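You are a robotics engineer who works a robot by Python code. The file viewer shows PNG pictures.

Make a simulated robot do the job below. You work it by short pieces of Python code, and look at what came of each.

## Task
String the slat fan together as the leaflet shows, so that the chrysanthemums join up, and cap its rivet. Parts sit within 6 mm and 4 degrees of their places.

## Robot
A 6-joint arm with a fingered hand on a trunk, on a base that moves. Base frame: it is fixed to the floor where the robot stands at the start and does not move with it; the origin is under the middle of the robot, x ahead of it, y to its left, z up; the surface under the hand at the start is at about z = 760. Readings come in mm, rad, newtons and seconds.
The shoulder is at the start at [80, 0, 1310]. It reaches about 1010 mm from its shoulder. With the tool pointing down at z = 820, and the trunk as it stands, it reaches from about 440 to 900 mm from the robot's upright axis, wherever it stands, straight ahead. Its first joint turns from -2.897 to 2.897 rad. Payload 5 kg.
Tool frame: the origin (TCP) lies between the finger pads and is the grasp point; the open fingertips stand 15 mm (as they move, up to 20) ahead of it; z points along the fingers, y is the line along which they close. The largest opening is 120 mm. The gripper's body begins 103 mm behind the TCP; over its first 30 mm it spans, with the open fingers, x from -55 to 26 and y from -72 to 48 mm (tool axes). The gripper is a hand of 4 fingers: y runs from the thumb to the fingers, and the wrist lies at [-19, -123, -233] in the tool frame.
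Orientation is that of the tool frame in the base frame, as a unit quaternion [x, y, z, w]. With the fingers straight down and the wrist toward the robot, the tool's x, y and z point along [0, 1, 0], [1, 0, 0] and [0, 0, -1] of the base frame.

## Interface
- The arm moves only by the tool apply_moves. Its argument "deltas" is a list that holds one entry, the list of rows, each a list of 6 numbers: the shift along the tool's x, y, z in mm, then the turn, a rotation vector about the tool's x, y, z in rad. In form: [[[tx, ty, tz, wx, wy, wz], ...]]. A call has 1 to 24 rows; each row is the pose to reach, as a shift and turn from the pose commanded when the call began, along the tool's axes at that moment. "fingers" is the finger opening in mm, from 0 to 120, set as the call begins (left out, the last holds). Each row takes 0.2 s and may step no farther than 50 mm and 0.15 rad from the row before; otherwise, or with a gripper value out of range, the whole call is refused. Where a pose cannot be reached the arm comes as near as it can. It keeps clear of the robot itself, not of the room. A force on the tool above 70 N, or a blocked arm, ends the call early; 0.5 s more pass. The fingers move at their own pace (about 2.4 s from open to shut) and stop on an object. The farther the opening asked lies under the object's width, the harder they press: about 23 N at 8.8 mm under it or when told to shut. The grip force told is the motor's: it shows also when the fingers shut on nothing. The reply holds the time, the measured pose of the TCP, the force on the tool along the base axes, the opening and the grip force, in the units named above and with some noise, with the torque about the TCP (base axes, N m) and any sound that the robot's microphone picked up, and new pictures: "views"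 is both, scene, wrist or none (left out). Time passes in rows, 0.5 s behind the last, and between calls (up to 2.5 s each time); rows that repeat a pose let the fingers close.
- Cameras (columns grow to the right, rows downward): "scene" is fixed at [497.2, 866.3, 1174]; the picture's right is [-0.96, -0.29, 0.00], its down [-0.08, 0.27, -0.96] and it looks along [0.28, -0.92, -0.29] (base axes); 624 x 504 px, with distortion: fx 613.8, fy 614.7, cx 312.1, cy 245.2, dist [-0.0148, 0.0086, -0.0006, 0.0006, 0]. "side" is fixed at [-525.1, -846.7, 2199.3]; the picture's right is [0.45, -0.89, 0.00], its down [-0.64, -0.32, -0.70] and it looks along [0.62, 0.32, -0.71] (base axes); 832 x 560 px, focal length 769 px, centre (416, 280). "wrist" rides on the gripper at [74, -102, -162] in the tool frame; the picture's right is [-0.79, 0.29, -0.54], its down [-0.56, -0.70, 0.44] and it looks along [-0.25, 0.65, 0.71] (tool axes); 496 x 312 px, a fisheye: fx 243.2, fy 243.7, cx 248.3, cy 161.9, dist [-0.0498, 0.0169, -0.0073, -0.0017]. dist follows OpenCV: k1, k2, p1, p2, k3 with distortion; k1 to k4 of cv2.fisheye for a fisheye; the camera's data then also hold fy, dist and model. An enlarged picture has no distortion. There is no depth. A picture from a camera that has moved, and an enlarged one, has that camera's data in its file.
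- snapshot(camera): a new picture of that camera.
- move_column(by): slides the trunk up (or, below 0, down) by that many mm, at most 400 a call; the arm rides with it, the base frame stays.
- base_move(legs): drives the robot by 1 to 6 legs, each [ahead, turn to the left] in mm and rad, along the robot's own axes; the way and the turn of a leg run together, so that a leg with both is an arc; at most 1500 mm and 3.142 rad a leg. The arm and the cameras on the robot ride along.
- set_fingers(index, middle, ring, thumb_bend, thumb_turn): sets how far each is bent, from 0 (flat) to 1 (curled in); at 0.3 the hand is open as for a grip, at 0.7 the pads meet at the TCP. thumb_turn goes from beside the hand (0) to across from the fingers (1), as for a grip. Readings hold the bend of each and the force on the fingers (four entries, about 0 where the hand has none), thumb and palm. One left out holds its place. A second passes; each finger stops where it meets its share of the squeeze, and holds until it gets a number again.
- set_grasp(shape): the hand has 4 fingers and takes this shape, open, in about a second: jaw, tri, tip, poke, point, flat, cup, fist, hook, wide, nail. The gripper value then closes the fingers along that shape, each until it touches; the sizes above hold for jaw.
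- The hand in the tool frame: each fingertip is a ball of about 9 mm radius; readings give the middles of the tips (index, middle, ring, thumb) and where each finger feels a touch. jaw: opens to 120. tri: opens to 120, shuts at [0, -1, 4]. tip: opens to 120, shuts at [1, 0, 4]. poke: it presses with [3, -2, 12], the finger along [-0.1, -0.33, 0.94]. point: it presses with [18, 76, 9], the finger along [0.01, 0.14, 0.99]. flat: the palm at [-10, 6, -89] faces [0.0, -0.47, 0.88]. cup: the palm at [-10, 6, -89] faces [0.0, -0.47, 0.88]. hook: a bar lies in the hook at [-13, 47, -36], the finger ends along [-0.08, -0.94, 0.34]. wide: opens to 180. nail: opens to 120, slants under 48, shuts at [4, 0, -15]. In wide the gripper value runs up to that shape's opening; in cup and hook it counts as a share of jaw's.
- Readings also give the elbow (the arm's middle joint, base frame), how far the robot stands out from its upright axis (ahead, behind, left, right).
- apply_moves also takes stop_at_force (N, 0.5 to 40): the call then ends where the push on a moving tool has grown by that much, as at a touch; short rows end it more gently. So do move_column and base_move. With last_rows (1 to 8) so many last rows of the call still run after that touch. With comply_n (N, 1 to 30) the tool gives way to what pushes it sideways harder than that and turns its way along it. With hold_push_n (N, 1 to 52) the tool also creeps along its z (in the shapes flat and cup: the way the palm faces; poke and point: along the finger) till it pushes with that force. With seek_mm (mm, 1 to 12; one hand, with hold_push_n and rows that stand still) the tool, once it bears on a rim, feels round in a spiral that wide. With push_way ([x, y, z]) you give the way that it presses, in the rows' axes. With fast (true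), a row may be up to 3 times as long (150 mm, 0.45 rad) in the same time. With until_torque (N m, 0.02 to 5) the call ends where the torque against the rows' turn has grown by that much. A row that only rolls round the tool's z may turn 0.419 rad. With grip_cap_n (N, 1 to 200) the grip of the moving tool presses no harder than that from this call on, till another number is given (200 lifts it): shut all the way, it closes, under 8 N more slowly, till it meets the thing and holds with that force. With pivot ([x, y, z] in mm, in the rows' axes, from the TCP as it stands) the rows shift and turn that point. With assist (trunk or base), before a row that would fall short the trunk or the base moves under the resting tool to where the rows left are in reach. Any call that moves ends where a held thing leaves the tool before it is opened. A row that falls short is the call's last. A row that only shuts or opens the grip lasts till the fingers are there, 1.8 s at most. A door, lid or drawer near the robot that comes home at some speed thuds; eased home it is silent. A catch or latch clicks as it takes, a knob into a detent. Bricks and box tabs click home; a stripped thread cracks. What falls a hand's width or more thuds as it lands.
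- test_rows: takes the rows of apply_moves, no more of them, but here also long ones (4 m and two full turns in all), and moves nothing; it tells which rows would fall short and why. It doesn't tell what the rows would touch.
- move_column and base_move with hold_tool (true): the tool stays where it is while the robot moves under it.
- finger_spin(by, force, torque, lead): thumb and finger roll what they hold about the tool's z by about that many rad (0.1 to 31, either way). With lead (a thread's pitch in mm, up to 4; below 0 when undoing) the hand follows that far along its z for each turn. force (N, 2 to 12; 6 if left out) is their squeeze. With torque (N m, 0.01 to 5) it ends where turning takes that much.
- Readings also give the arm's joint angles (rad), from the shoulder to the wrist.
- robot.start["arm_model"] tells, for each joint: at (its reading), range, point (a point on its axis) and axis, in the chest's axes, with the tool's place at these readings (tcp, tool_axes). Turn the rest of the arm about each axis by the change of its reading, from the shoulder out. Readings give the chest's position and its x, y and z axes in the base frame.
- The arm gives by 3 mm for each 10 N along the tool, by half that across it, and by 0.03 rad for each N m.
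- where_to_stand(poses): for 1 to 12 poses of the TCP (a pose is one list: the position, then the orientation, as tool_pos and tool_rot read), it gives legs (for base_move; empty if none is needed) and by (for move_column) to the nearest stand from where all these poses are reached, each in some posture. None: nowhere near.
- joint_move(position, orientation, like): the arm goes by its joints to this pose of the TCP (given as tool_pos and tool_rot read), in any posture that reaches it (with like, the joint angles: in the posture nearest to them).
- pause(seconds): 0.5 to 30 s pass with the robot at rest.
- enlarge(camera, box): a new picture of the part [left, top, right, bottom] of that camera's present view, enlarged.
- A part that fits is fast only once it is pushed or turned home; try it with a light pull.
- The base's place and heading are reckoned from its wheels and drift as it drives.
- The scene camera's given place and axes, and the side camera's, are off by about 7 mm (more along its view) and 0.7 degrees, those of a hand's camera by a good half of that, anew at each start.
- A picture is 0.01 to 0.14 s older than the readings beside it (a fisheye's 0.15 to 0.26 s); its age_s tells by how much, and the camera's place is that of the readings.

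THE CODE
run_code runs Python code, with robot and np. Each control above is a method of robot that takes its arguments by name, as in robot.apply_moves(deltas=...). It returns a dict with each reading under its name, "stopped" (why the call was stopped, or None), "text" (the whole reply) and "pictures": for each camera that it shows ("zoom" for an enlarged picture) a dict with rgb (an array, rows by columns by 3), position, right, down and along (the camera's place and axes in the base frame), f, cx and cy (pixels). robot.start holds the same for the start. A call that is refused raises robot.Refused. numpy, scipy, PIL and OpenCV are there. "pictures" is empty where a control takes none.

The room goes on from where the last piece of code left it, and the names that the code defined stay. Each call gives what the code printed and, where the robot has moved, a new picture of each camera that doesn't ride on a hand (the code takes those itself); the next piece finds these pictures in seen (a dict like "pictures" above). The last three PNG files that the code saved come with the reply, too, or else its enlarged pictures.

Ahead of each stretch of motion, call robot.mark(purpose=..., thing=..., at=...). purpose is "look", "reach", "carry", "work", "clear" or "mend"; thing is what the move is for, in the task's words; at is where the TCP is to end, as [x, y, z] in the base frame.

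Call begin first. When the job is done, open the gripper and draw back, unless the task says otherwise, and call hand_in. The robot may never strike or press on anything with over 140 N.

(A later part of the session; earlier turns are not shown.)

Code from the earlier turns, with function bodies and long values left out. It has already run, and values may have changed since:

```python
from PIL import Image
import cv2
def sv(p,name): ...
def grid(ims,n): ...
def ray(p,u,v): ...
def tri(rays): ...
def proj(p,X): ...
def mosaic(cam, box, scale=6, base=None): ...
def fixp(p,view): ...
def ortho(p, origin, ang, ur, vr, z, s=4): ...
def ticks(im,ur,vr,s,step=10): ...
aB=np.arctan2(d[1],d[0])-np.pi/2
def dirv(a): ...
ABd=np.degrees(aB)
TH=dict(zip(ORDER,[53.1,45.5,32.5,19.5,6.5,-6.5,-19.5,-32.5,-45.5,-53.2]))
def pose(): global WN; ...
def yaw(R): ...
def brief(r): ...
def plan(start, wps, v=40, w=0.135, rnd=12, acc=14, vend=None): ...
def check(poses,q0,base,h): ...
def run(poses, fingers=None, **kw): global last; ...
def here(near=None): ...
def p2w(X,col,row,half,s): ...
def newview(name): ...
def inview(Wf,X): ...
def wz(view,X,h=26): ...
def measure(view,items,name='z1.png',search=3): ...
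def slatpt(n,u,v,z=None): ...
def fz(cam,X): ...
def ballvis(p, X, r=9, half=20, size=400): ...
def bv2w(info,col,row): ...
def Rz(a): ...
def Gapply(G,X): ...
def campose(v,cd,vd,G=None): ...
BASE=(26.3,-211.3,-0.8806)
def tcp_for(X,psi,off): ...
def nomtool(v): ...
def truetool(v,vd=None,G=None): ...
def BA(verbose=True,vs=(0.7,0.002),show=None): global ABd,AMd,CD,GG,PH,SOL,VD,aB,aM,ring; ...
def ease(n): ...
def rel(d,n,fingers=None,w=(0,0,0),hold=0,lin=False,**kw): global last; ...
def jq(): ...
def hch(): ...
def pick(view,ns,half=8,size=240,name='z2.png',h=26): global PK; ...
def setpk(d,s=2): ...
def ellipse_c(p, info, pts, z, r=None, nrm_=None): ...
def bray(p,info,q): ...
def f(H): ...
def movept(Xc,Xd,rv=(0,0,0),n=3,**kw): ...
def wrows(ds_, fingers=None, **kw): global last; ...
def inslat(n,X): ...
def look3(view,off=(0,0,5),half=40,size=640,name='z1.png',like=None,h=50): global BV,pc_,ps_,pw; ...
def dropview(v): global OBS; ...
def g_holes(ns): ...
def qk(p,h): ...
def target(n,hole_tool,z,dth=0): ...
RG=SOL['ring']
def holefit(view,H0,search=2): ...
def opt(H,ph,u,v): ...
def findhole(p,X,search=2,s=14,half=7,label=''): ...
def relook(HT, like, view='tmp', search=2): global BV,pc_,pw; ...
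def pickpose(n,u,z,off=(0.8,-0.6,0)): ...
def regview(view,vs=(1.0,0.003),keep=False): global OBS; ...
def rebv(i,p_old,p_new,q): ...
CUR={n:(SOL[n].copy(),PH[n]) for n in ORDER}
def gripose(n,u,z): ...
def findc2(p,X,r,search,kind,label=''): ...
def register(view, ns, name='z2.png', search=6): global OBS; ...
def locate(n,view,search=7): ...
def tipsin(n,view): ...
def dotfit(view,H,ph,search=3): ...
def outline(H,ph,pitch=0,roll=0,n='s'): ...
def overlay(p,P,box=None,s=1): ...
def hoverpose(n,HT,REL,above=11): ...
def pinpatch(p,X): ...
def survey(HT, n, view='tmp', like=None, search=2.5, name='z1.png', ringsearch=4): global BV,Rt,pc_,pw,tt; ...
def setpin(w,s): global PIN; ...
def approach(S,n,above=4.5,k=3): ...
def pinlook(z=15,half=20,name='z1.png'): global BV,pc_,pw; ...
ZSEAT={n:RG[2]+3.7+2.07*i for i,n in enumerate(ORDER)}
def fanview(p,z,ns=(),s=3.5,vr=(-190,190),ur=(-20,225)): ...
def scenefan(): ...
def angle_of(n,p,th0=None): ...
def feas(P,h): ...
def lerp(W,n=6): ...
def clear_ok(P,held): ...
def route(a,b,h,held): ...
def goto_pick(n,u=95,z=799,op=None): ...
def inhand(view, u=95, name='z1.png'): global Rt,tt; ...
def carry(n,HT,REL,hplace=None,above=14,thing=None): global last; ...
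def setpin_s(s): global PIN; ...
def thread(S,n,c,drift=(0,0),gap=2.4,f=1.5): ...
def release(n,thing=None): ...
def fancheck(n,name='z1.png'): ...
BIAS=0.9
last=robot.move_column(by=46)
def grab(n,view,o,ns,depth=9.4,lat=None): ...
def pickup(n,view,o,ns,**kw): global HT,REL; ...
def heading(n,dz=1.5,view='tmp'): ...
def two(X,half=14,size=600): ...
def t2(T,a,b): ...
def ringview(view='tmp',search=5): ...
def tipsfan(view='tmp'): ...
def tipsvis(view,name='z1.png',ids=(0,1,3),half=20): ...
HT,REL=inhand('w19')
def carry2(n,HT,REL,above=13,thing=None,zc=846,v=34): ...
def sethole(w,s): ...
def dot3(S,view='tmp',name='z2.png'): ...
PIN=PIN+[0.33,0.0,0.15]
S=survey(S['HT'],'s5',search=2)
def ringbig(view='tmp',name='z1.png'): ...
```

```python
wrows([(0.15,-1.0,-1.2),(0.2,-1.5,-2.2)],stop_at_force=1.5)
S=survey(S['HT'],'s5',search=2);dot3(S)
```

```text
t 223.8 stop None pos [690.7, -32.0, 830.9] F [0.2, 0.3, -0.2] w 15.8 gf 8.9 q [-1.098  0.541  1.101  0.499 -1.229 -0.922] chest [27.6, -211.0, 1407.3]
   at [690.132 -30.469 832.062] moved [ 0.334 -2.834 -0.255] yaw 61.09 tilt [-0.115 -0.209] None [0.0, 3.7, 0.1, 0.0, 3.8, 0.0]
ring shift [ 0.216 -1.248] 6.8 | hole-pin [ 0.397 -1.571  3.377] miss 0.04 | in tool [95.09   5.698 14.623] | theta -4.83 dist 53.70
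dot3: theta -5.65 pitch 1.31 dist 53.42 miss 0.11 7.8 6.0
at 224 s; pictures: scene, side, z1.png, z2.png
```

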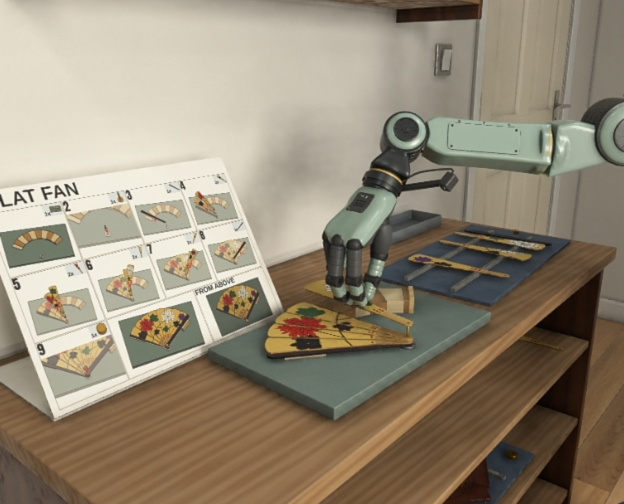

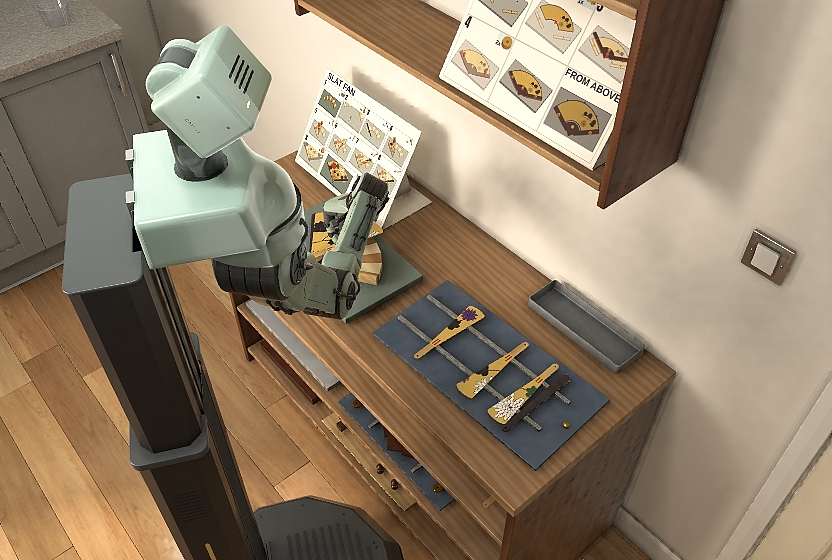

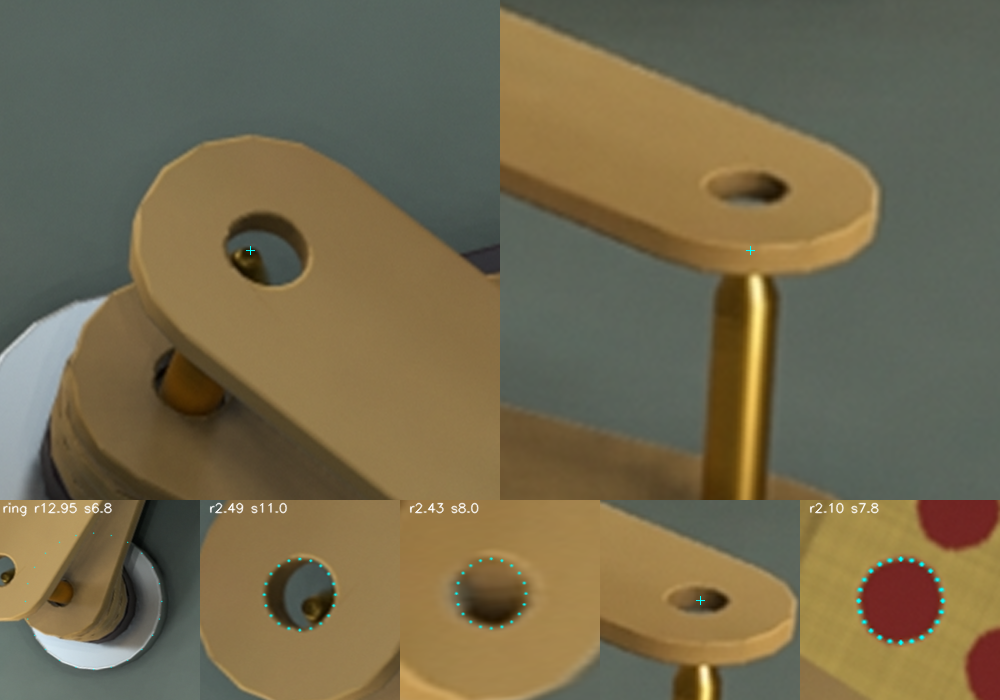

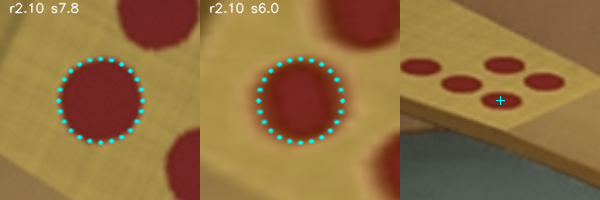

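```python
def thread2(S,n,c,drift=(0,0),gap=1.4,f=1.5):
    dz=S['H'][2]-ZSEAT[n]-gap;c=np.r_[c,0];dr=np.r_[drift,0]
    zs=[1.2,4]+list(np.arange(7.5,dz-2.5,4.2))+([dz-1.5,dz] if dz>7 else [dz])
    r=wrows([c+dr*z/dz+[0,0,-z] for z in zs],stop_at_force=f);print(last.get('touch'));pinlook(z=ZSEAT[n]-RG[2]+6,name='z1.png');return r
def heading3(n,view='tmp2'):
    # heading of the slat on the pin, from its triangulated dot
    Rt,tt=truetool(view);Hh=np.r_[PIN[:2],ZSEAT[n]+1];D=opt(Hh,ABd+TH[n]+BIAS,52.9,-3.17)+[0,0,.5]
    pw_=wz(view,D,26);ps_=fz('scene',D)
    for it in range(3):
        Y1,v1,s1=findc2(pw_,D,2.1,(2.5,.6,.5)[it],'dot');Y2,v2,s2=findc2(ps_,Y1 if it==0 else D,2.1,(3,1,.5)[it],'dot')
        D,e=tri([ray(pw_,*proj(pw_,Y1)[0]),ray(ps_,*proj(ps_,Y2)[0])])
    d=D-np.r_[(PIN[:2]+RG[:2])/2,ZSEAT[n]];th=((np.degrees(np.arctan2(d[1],d[0]))-3.43-ABd+180)%360)-180
    print('heading %.2f (want %.1f) dot over seat %.2f dist %.2f miss %.2f'%(th,TH[n]+BIAS,d[2],np.linalg.norm(d[:2]),e[0]),round(s1,1),round(s2,1))
    Image.fromarray(grid([v1,v2,ballvis(ps_,D,0,10,200)[0]],3)).save('z2.png');return th
thread2(S,'s5',(-0.3,0.5),(0,0),gap=1.3)
heading3('s5')
```

```text
t 225.3 stop None pos [690.5, -31.0, 812.4] F [0.6, 0.0, -0.2] w 15.8 gf 9.2 q [-1.1    0.545  1.042  0.51  -1.178 -0.949] chest [27.7, -211.0, 1407.3]
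   at [689.406 -27.941 814.156] moved [ -0.726   2.528 -17.907] yaw 61.10 tilt [-0.085 -0.067] None [0.0, 3.7, 0.1, 0.0, 3.7, 0.1]
[None, [-10.0, 13.6, 14.0], None, [-6.0, -15.5, 12.8]]
expected hole-pin [ -0.083  -0.239 -14.446] ring score 6.7
heading -5.62 (want -5.6) dot over seat 2.49 dist 53.34 miss 0.27 7.7 6.3
at 225 s; pictures: scene, side, z1.png, z2.png
```

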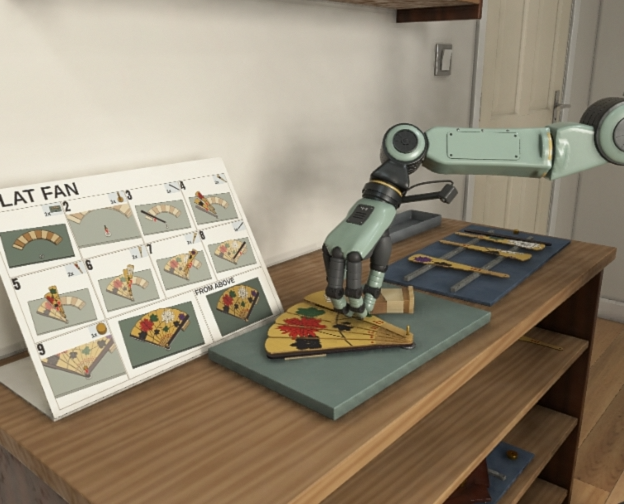

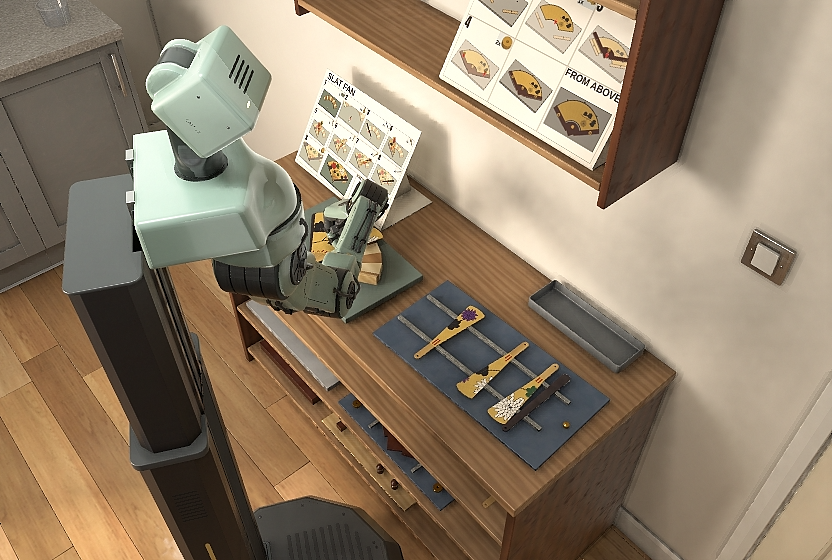

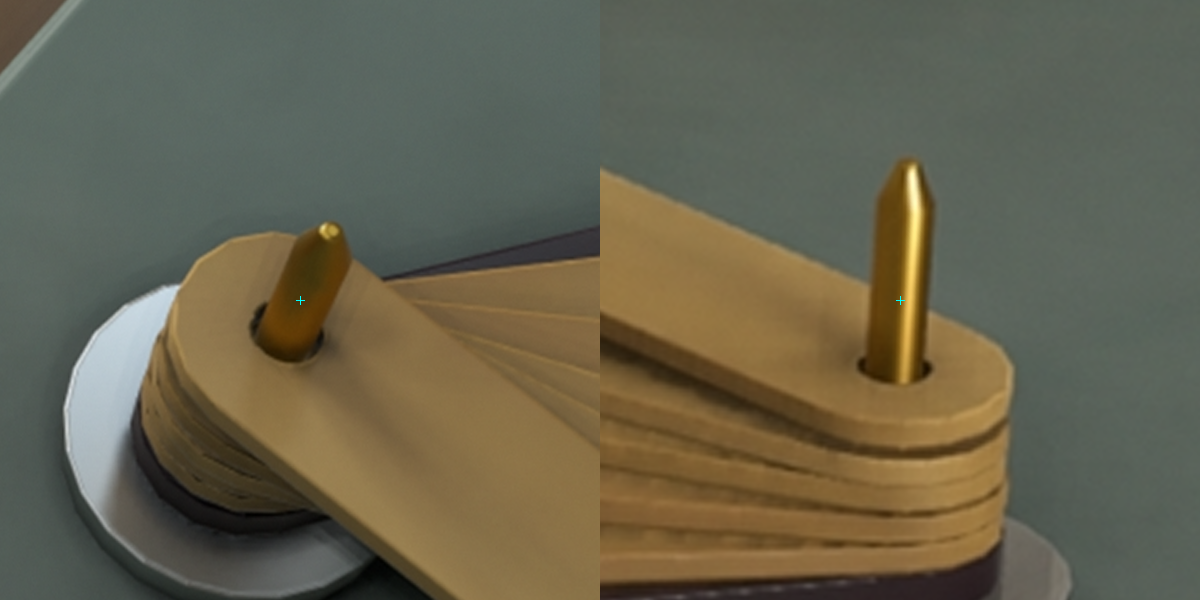

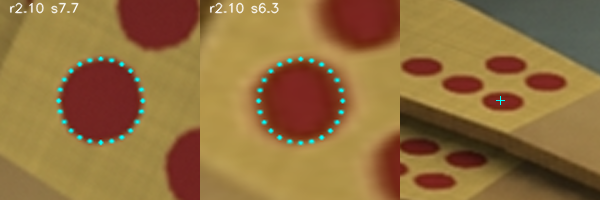

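```python
release('s5')
pinlook(z=ZSEAT['s5']-RG[2]+6,name='z3.png');heading3('s5');fancheck('s5')
```

```text
t 226.8 stop None pos [690.5, -31.0, 812.6] F [-0.7, -0.1, -0.1] w 28.1 gf 0.1 q [-1.1    0.545  1.044  0.508 -1.178 -0.949] chest [27.6, -211.0, 1407.3]
   at [689.433 -27.981 814.333] moved [ 0.028 -0.04   0.177] yaw 61.08 tilt [-0.046 -0.069] [-0.06, 0.22, -0.05] [0.1, 0.0, 0.1, 0.1, 0.0, 0.1]
[[10.6, 22.6, 5.2], [-12.5, 23.5, 5.4], [-33.4, -8.0, -66.6], [0.8, -23.9, 2.6]] None
expected hole-pin [ -0.113  -1.124 -14.326] ring score 6.4
heading -6.28 (want -5.6) dot over seat 0.18 dist 53.96 miss 0.26 7.4 6.0
at 227 s; pictures: scene, side, z3.png, z2.png, z1.png
```

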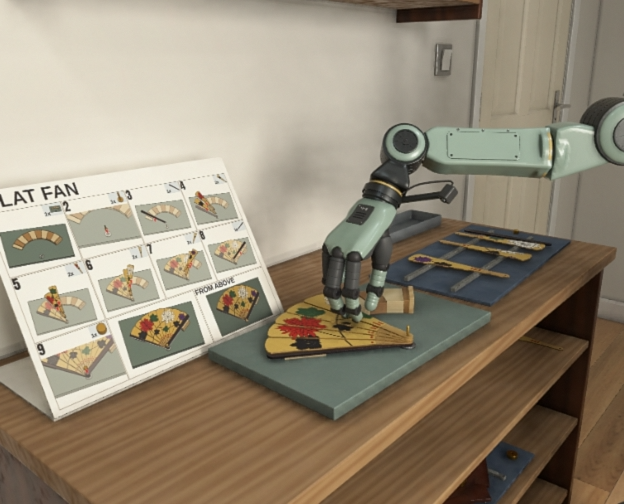

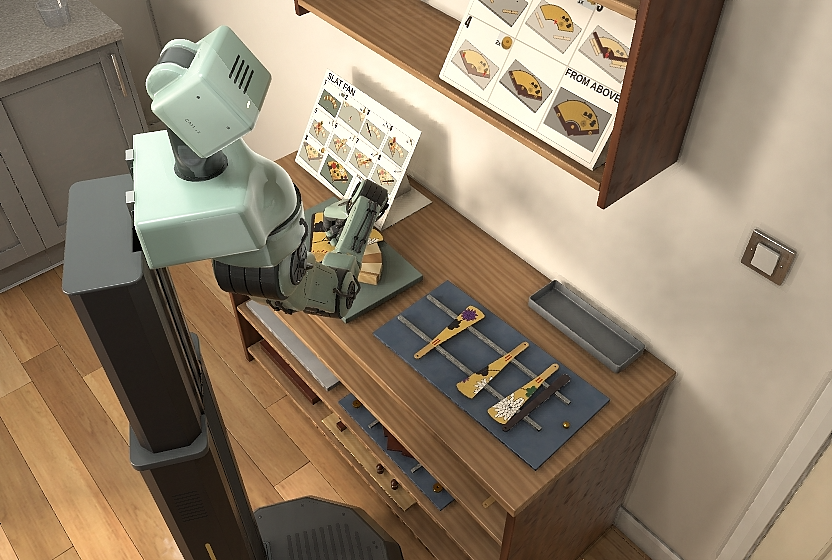

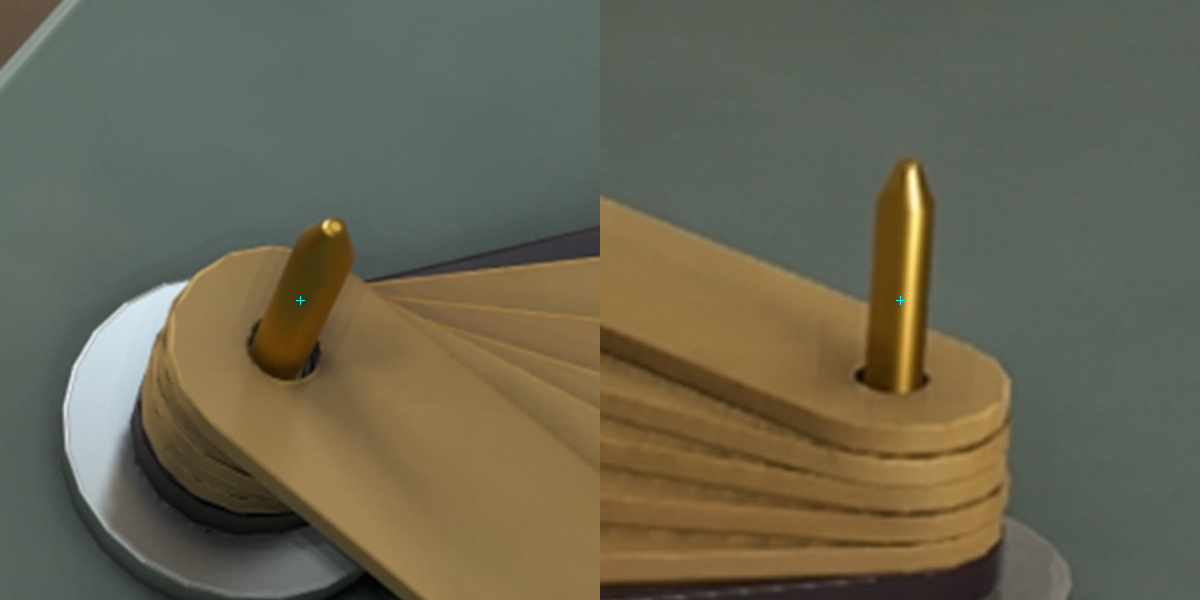

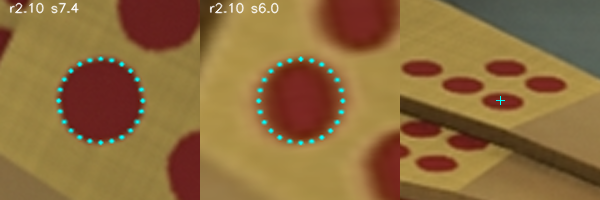

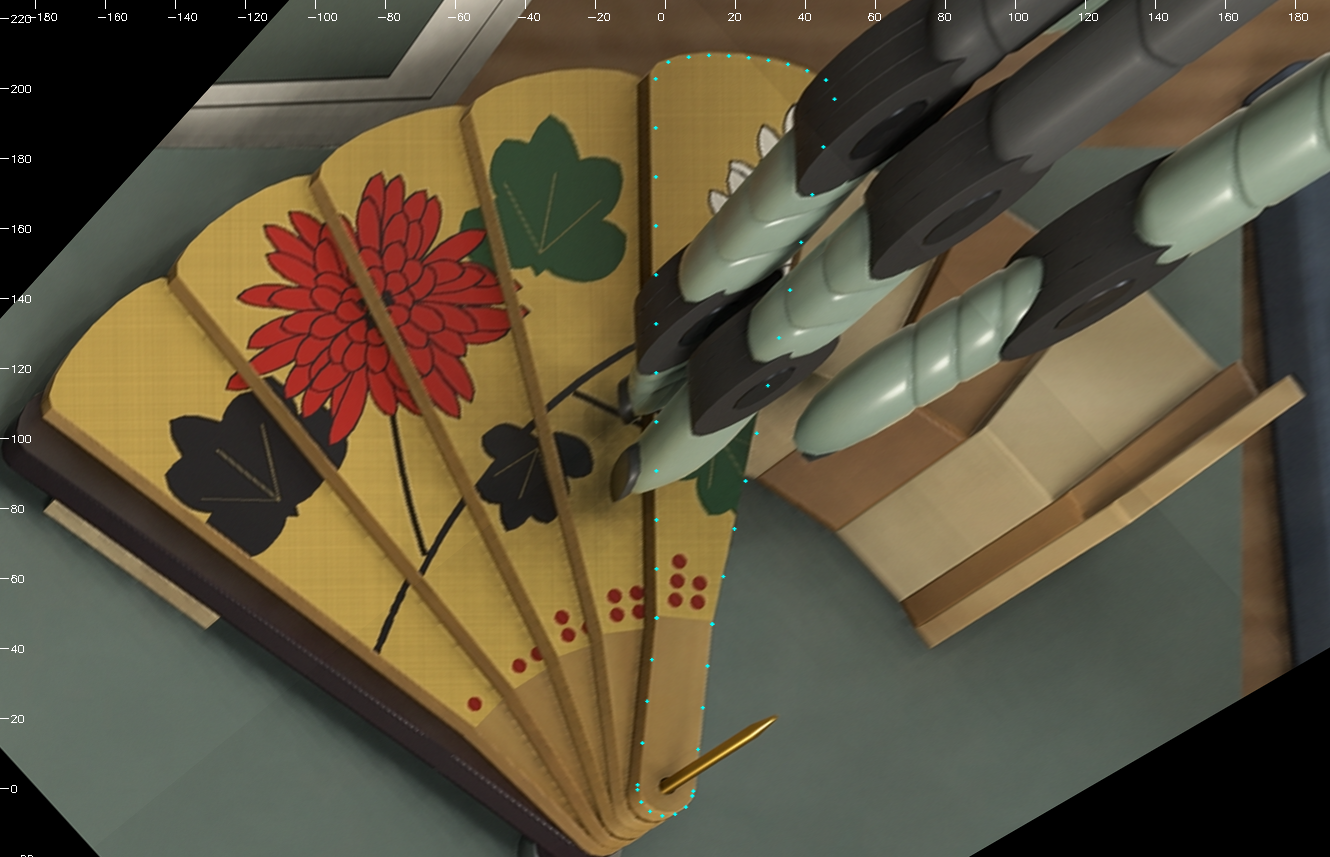

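```python
vs=locate('s6','side',4)+locate('s7','side',4)
PM=fixp(mosaic('side',[440,330,590,450],scale=6),'side')
H6,ph6=CUR['s6'];ur=(-40,240);vr=(-110,110)
im=ticks(ortho(PM,H6,np.radians(ph6) if abs(aB)<3 else ph6,ur,vr,H6[2],4),ur,vr,4,20)
Image.fromarray(im).save('z1.png');print(aB)
```

```text
s6 moved [0.017 0.051 0.   ] turn 0.03 dist 52.87 14.0 8.9 ok
s7 moved [ 0.003 -0.005  0.   ] turn -0.01 dist 52.90 14.8 9.5 ok
-0.47308850802973756
at 227 s; pictures: z1.png
```

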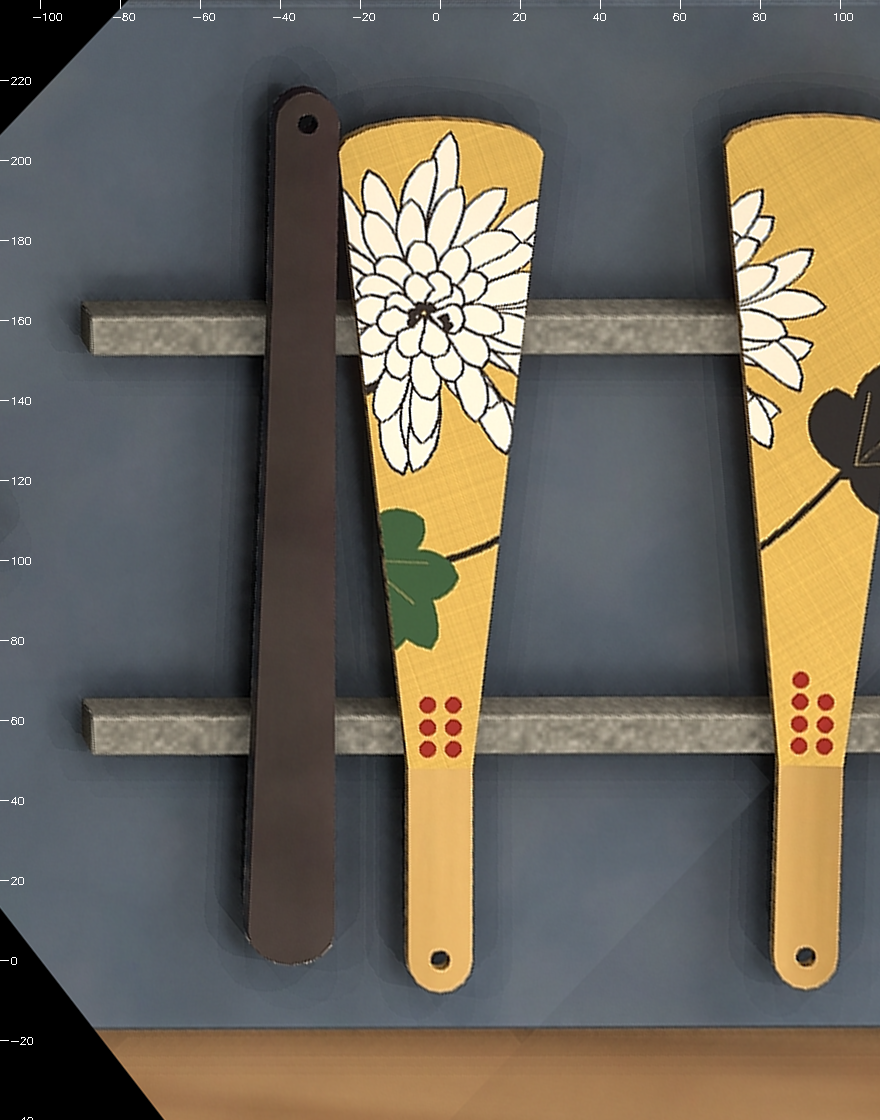

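```python
def goto_pick2(n,u=95,z=799,lat=0,op=None):
    H,ph_=CUR[n];g=gripose(n,u,z)+np.r_[lat*dirv(ph_-90),0];h0=here()
    W=[]
    if h0[2]<840: W=[np.r_[h0[:2],h0[2]+30,h0[3]]]
    a=W[0] if W else h0
    via=route(a,g+[0,0,14,0],hch(),False);print('via',via)
    ps=plan(h0,W+via+[g+[0,0,14,0],g],rnd=12);c=check(ps,jq(),BASE,hch());print(len(ps),c)
    assert c['margin']>0 and c['err']<1e-3
    robot.mark(purpose='reach',thing='slat '+n[1],at=[float(g[0]),float(g[1]),788.])
    return run(ps,fingers=op)
goto_pick2('s6',u=93,z=801,lat=4.5)
fancheck('s5')
register('w22',['s6','s7']);o=tipsin('s6','w22')
```

```text
via []
26 {'margin': np.float64(0.39), 'elbow': np.float64(1.08), 'err': np.float64(0.0), 'q': array([-0.39 ,  0.248,  0.   ,  1.471, -0.637, -1.595,  1.356])}
t 232.9 stop None pos [480.6, -619.9, 801.4] F [0.1, 0.5, -0.6] w 28.1 gf 0.1 q [-0.394  0.251  1.466 -0.637 -1.597  1.354] chest [27.4, -211.2, 1407.3]
   at [ 479.171 -620.966  801.954] yaw -108.79 tilt [-0.367  0.155]
w22 reg [ 0.212 -0.451  0.089 -0.433 -0.491 -3.012] res max 0.3
w22 reg [ 0.129 -0.475  0.109 -0.226 -0.895 -2.915] res max 0.4
tips u,v,z [[80.3, -17.3, 17.8], [103.3, -19.4, 17.7], [92.6, 28.6, 20.5]] beyond edge [ 5.6  5.  15.4] yaw rel 3.1 tcp z over top 23.1
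at 233 s; pictures: scene, side, z1.png, z2.png
```

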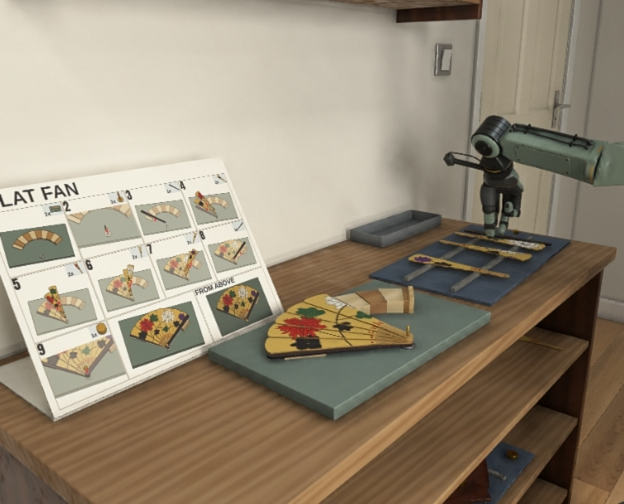

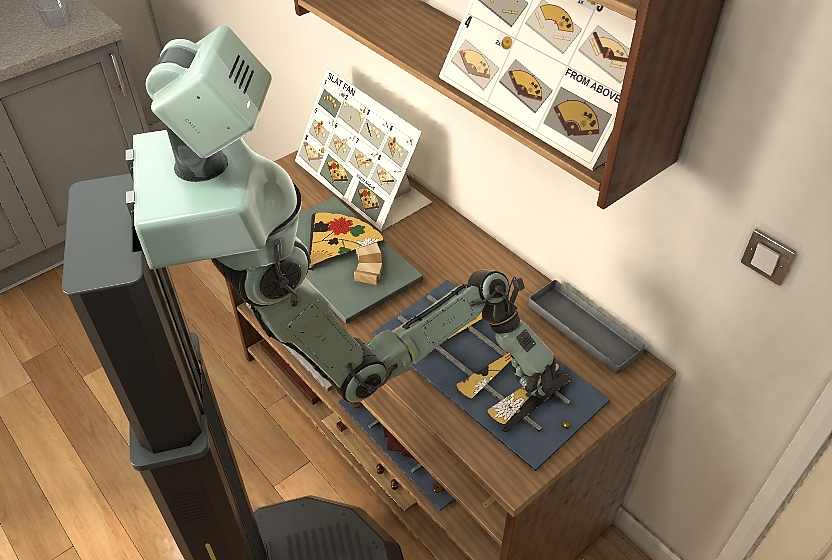

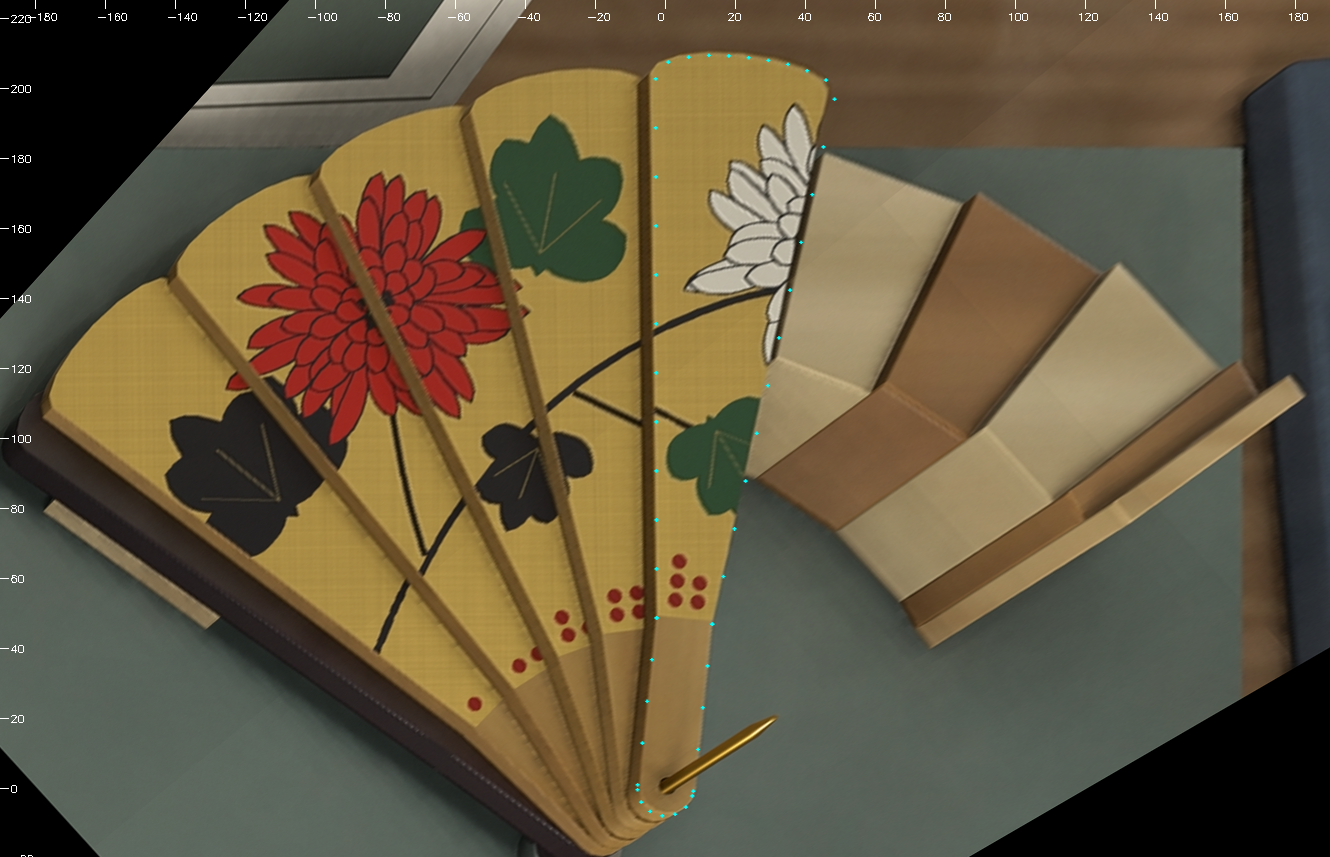

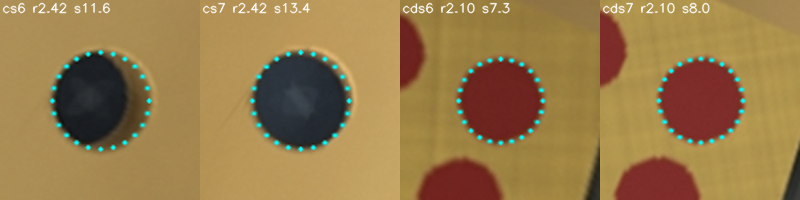

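```python
H6,ph6=CUR['s6'];lv=dirv(ph6-90);lu=dirv(ph6)
wrows([lu*.5+[0,0,-4],lu*1+[0,0,-8],lu*1.2-lv*1+[0,0,-10],lu*1.2-lv*2.8+[0,0,-12],lu*1.2-lv*4.2+[0,0,-13.4]],stop_at_force=3);print(last.get('touch'))
register('w22',['s6','s7'],search=4);o=tipsin('s6','w22')
Rt,tt=truetool('w22');X=tt+Rt@[0,10,10]
Image.fromarray(grid([ballvis(fz('side',X),X,0,45,800)[0],ballvis(wz('w22',X,50),X,0,45,800)[0]],2)).save('z1.png')
```

```text
t 234.2 stop None pos [478.4, -622.6, 789.3] F [0.3, 1.3, 2.5] w 28.1 gf 0.1 q [-0.389  0.25   1.431 -0.637 -1.562  1.37 ] chest [27.3, -210.8, 1407.4]
   at [ 476.285 -623.034  789.038] moved [ -2.886  -2.068 -12.916] yaw -108.87 tilt [-0.29  -0.098] None [0.1, 2.7, 0.0, 0.0, 0.0, 0.0]
[None, [-11.4, 30.4, 10.2], None, None]
w22 reg [ 1.386 -0.06   0.187 -0.269 -1.811  0.907] res max 0.1
w22 reg [ 1.295 -0.104  0.332  0.279 -2.205  0.894] res max 0.4
tips u,v,z [[80.6, -19.6, 5.0], [103.2, -19.9, 6.0], [93.0, 26.3, 7.6]] beyond edge [ 7.8  5.5 13.1] yaw rel 3.2 tcp z over top 10.2
at 234 s; pictures: scene, side, z2.png, z1.png
```

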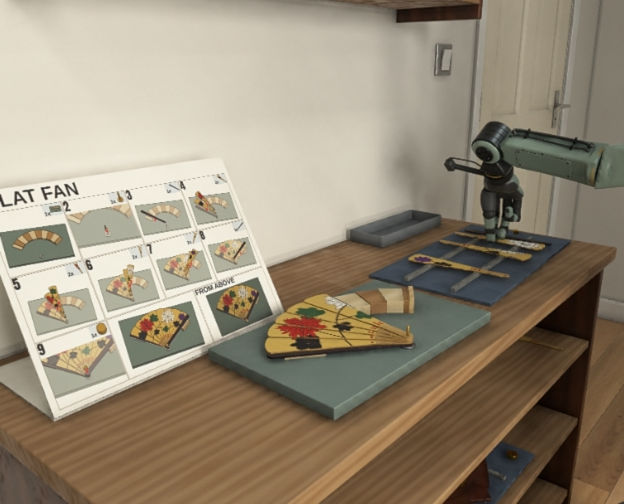

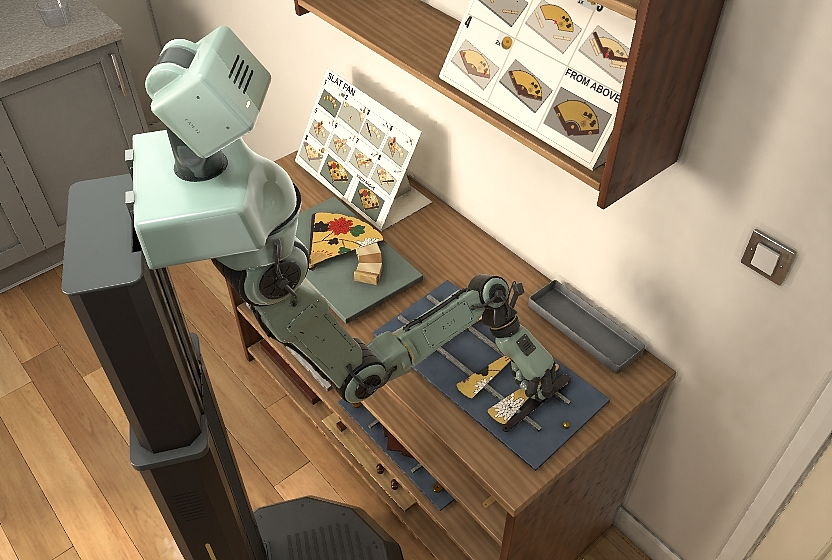

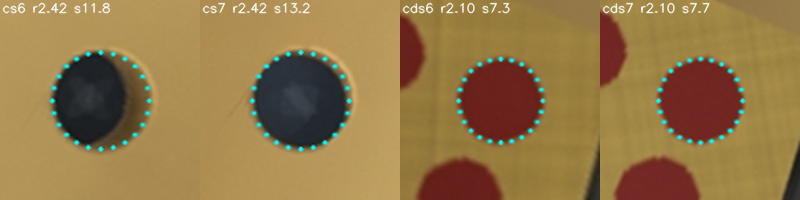

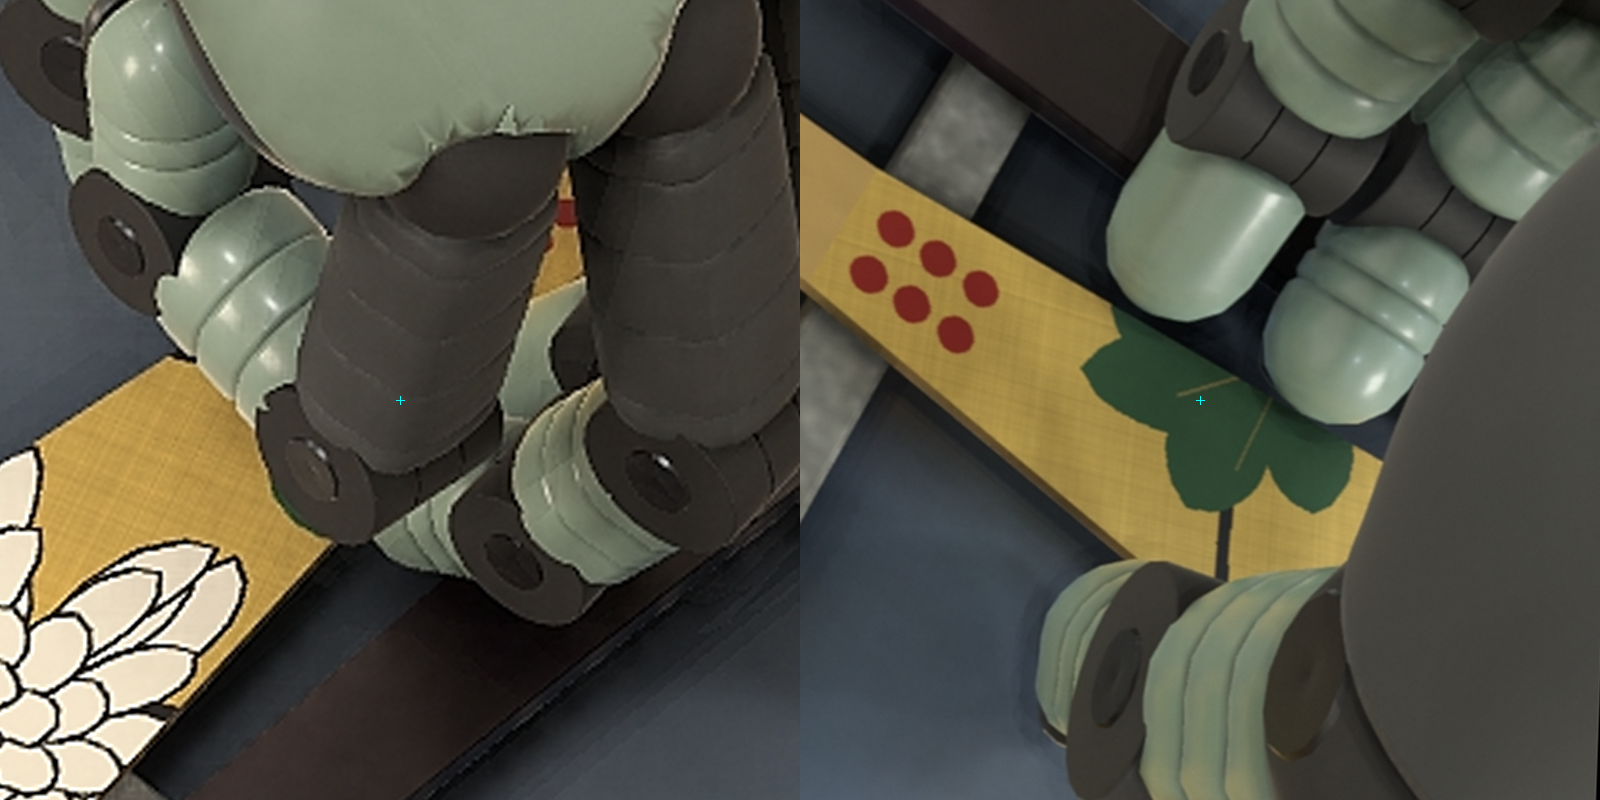

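```python
d=-lv*2.5+[0,0,-0.6]
wrows([d*.4,d*.9,d,d,d],fingers=0,grip_cap_n=9);print(last['fingertips'],last.get('touch'))
dropview('w23');newview('w23');VD['w23']=VD['w22'].copy()
Rt,tt=truetool('w23');X=tt+Rt@[0,10,10]
Image.fromarray(grid([ballvis(fz('scene',X),X,0,45,800)[0],ballvis(wz('w23',X,50),X,0,45,800)[0]],2)).save('z1.png')
```

```text
t 235.6 stop None pos [478.2, -625.5, 788.9] F [-0.2, 0.3, 4.1] w 15.5 gf 4.9 q [-0.382  0.25   1.431 -0.635 -1.559  1.367] chest [27.0, -210.7, 1407.4]
   at [ 475.4   -625.766  789.895] moved [-0.885 -2.732  0.857] yaw -108.78 tilt [-0.219 -0.088] [0.3, 0.7, 4.51] [1.0, 2.3, 0.1, 0.0, 4.4, 0.1]
[[11.0, 14.0, 4.1], [-11.1, 16.0, 3.4], [-32.7, -7.4, -71.7], [0.0, -17.5, 3.6]] [[11.4, 11.3, 11.6], [-10.4, 12.1, 10.7], None, [-0.7, -14.5, 11.0]]
at 236 s; pictures: scene, side, z1.png
```

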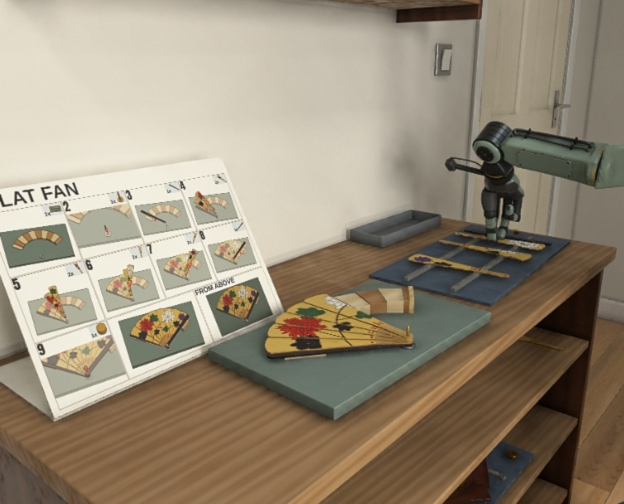

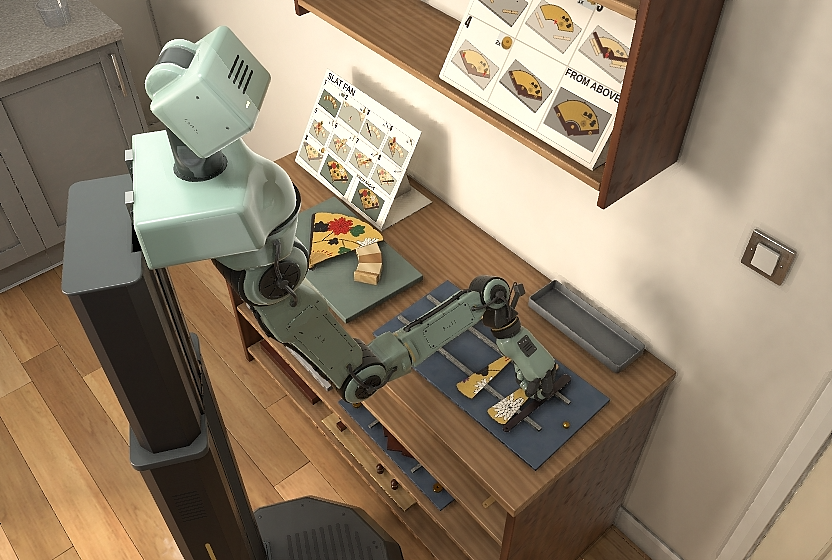

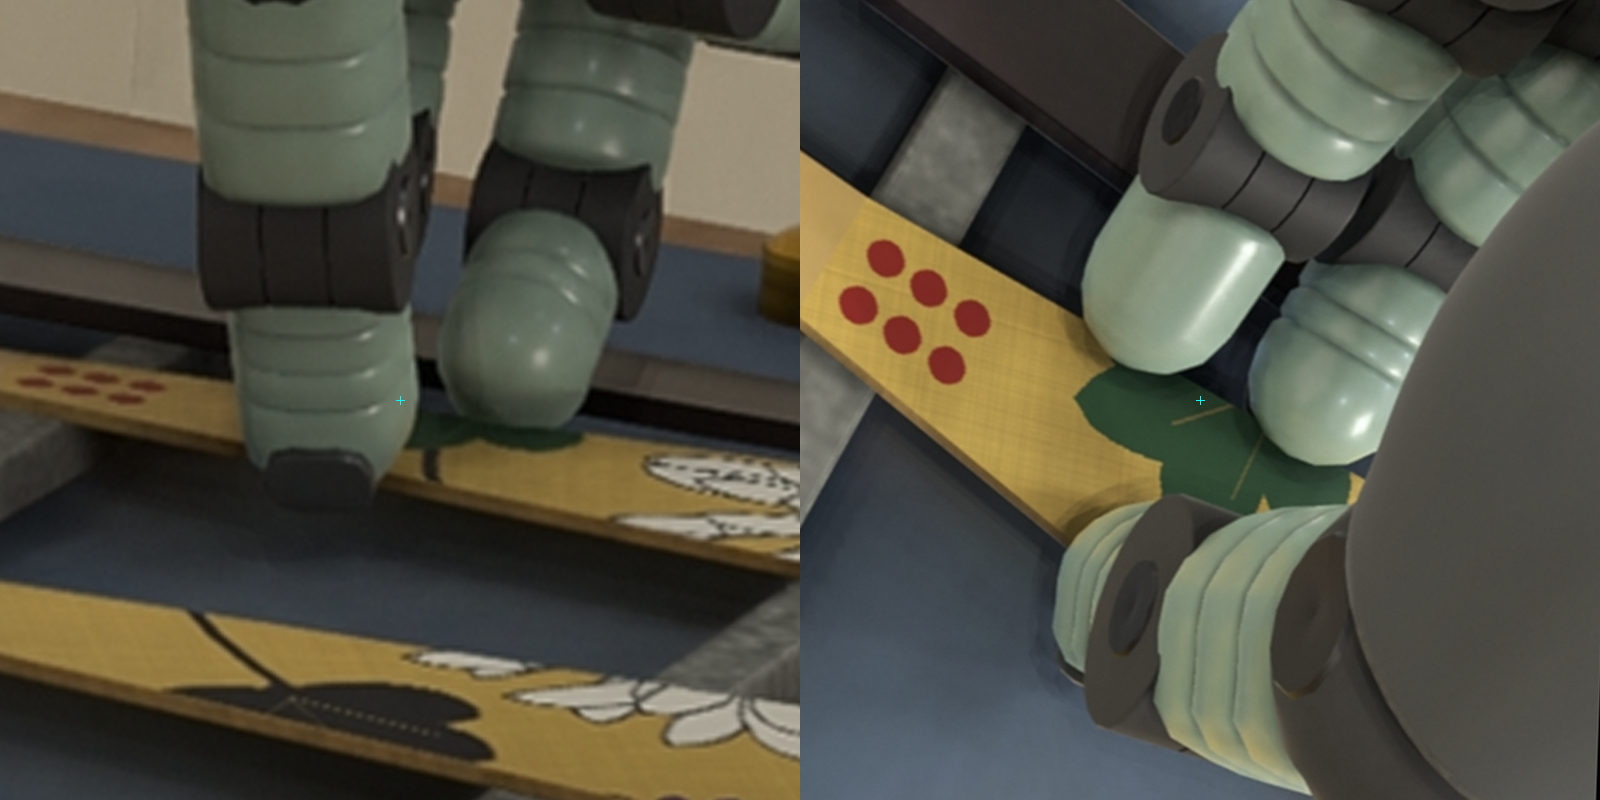

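```python
b=hoverpose('s6',[94,3,12],3,14)
robot.mark(purpose='carry',thing='slat 6',at=[float(b[0]),float(b[1]),float(ZSEAT['s6']+14)])
wrows([(0,0,1.5),(0,0,4),(0,0,9),(0,0,16),(0,0,22),(0,0,24)]);print(last.get('touch'),last['fingertips'])
HT,REL=inhand('w22',u=93);R,t=pose();sv(fz('scene',t+[0,0,-10]),'z3.png')
```

```text
t 237.1 stop None pos [477.9, -625.8, 811.6] F [-0.3, 0.4, 0.7] w 12.9 gf 9.4 q [-0.382  0.25   1.497 -0.635 -1.611  1.326] chest [27.5, -211.2, 1407.3]
   at [ 475.264 -625.846  811.337] moved [-0.136 -0.08  21.442] yaw -108.90 tilt [-0.214 -0.049] None [1.1, 3.3, 0.0, 0.0, 4.9, 0.0]
[[16.0, 11.5, 13.6], [-11.7, 13.2, 13.9], None, [-6.2, -15.2, 12.2]] [[9.8, 11.6, 3.8], [-10.6, 16.2, 5.3], [-33.2, -5.3, -76.6], [0.7, -14.3, 3.2]]
in hand [92.105  2.581 11.6  ] rel 2.09 dist 53.16 10.6 7.2
at 237 s; pictures: scene, side, z1.png, z3.png
```

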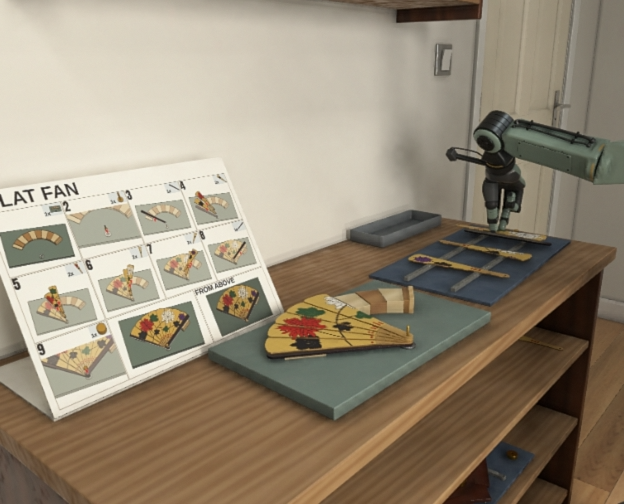

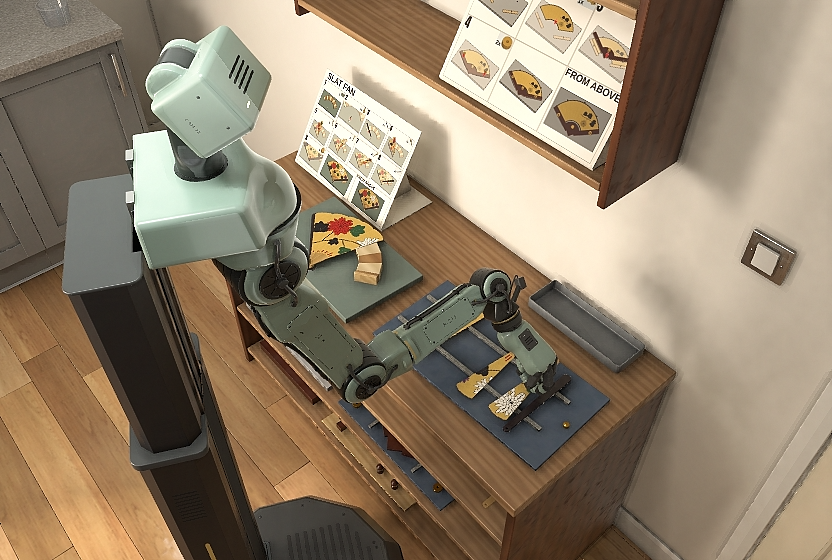

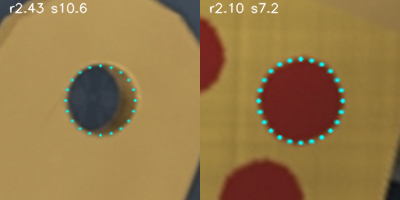

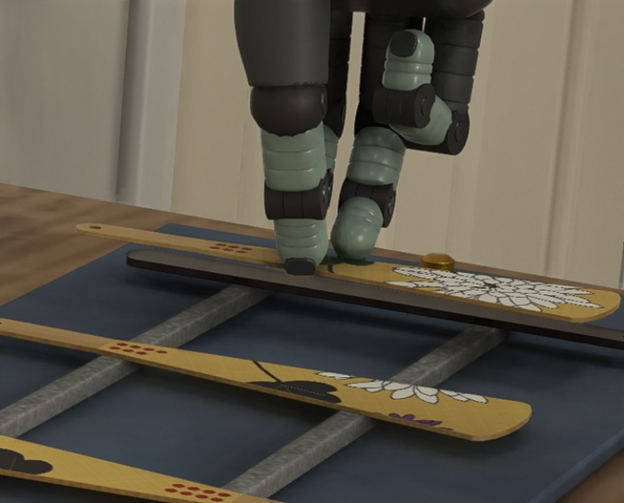

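```python
def holefit(view,H0,search=2):
    pw=wz(view,H0,26);pc=fz('scene',H0);H=np.array(H0,float)
    Y1,v1,s1=findhole(pw,H,max(search,2));o,d=ray(pw,*proj(pw,Y1)[0]);best=(-9,None)
    if search>2:
        for dz in np.arange(-7,7.1,1.0):
            X=o+d*(Y1[2]+dz-o[2])/d[2];Y2,v2,s2=findhole(pc,X,0.9)
            if s2>best[0]: best=(s2,X)
        H=best[1];search=1
    for it in range(2):
        Y1,v1,s1=findhole(pw,H,search if it==0 else .5)
        Y2,v2,s2=findhole(pc,H,(search*1.5 if it==0 else 1))
        H,e=tri([ray(pw,*proj(pw,Y1)[0]),ray(pc,*proj(pc,Y2)[0])])
    return H,e[0],[v1,v2,ballvis(pc,H,0,8,200)[0]]
HT=HT+[0,1,1.5]
carry2('s6',HT,REL,12)
S=survey(HT,'s6',search=3.5,ringsearch=5);dot3(S)
```

```text
hover [673.651 -45.365 839.138  46.385] via []
27 {'margin': np.float64(0.29), 'elbow': np.float64(1.34), 'err': np.float64(0.0), 'q': array([-1.114,  0.413,  0.   ,  1.335,  0.358, -1.208, -0.611])}
t 243.5 stop None pos [674.7, -45.7, 839.6] F [0.5, 0.5, 0.3] w 12.9 gf 8.8 q [-1.115  0.417  1.326  0.36  -1.204 -0.616] chest [27.4, -211.3, 1407.3]
   at [674.794 -45.111 839.676] yaw 46.53 tilt [ 0.057 -0.086]
[[15.3, 11.2, 14.1], [-13.6, 12.9, 14.4], None, [-6.3, -15.7, 12.9]] [1.0, 3.4, 0.1, 0.0, 4.6, 0.0]
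ring shift [0.649 0.384] 6.8 | hole-pin [ 0.261 -0.562 14.345] miss 0.05 | in tool [92.4    1.903 11.13 ] | theta -18.22 dist 53.39
dot3: theta -18.36 pitch -0.16 dist 53.19 miss 0.27 7.6 5.7
at 243 s; pictures: scene, side, z1.png, z2.png
```

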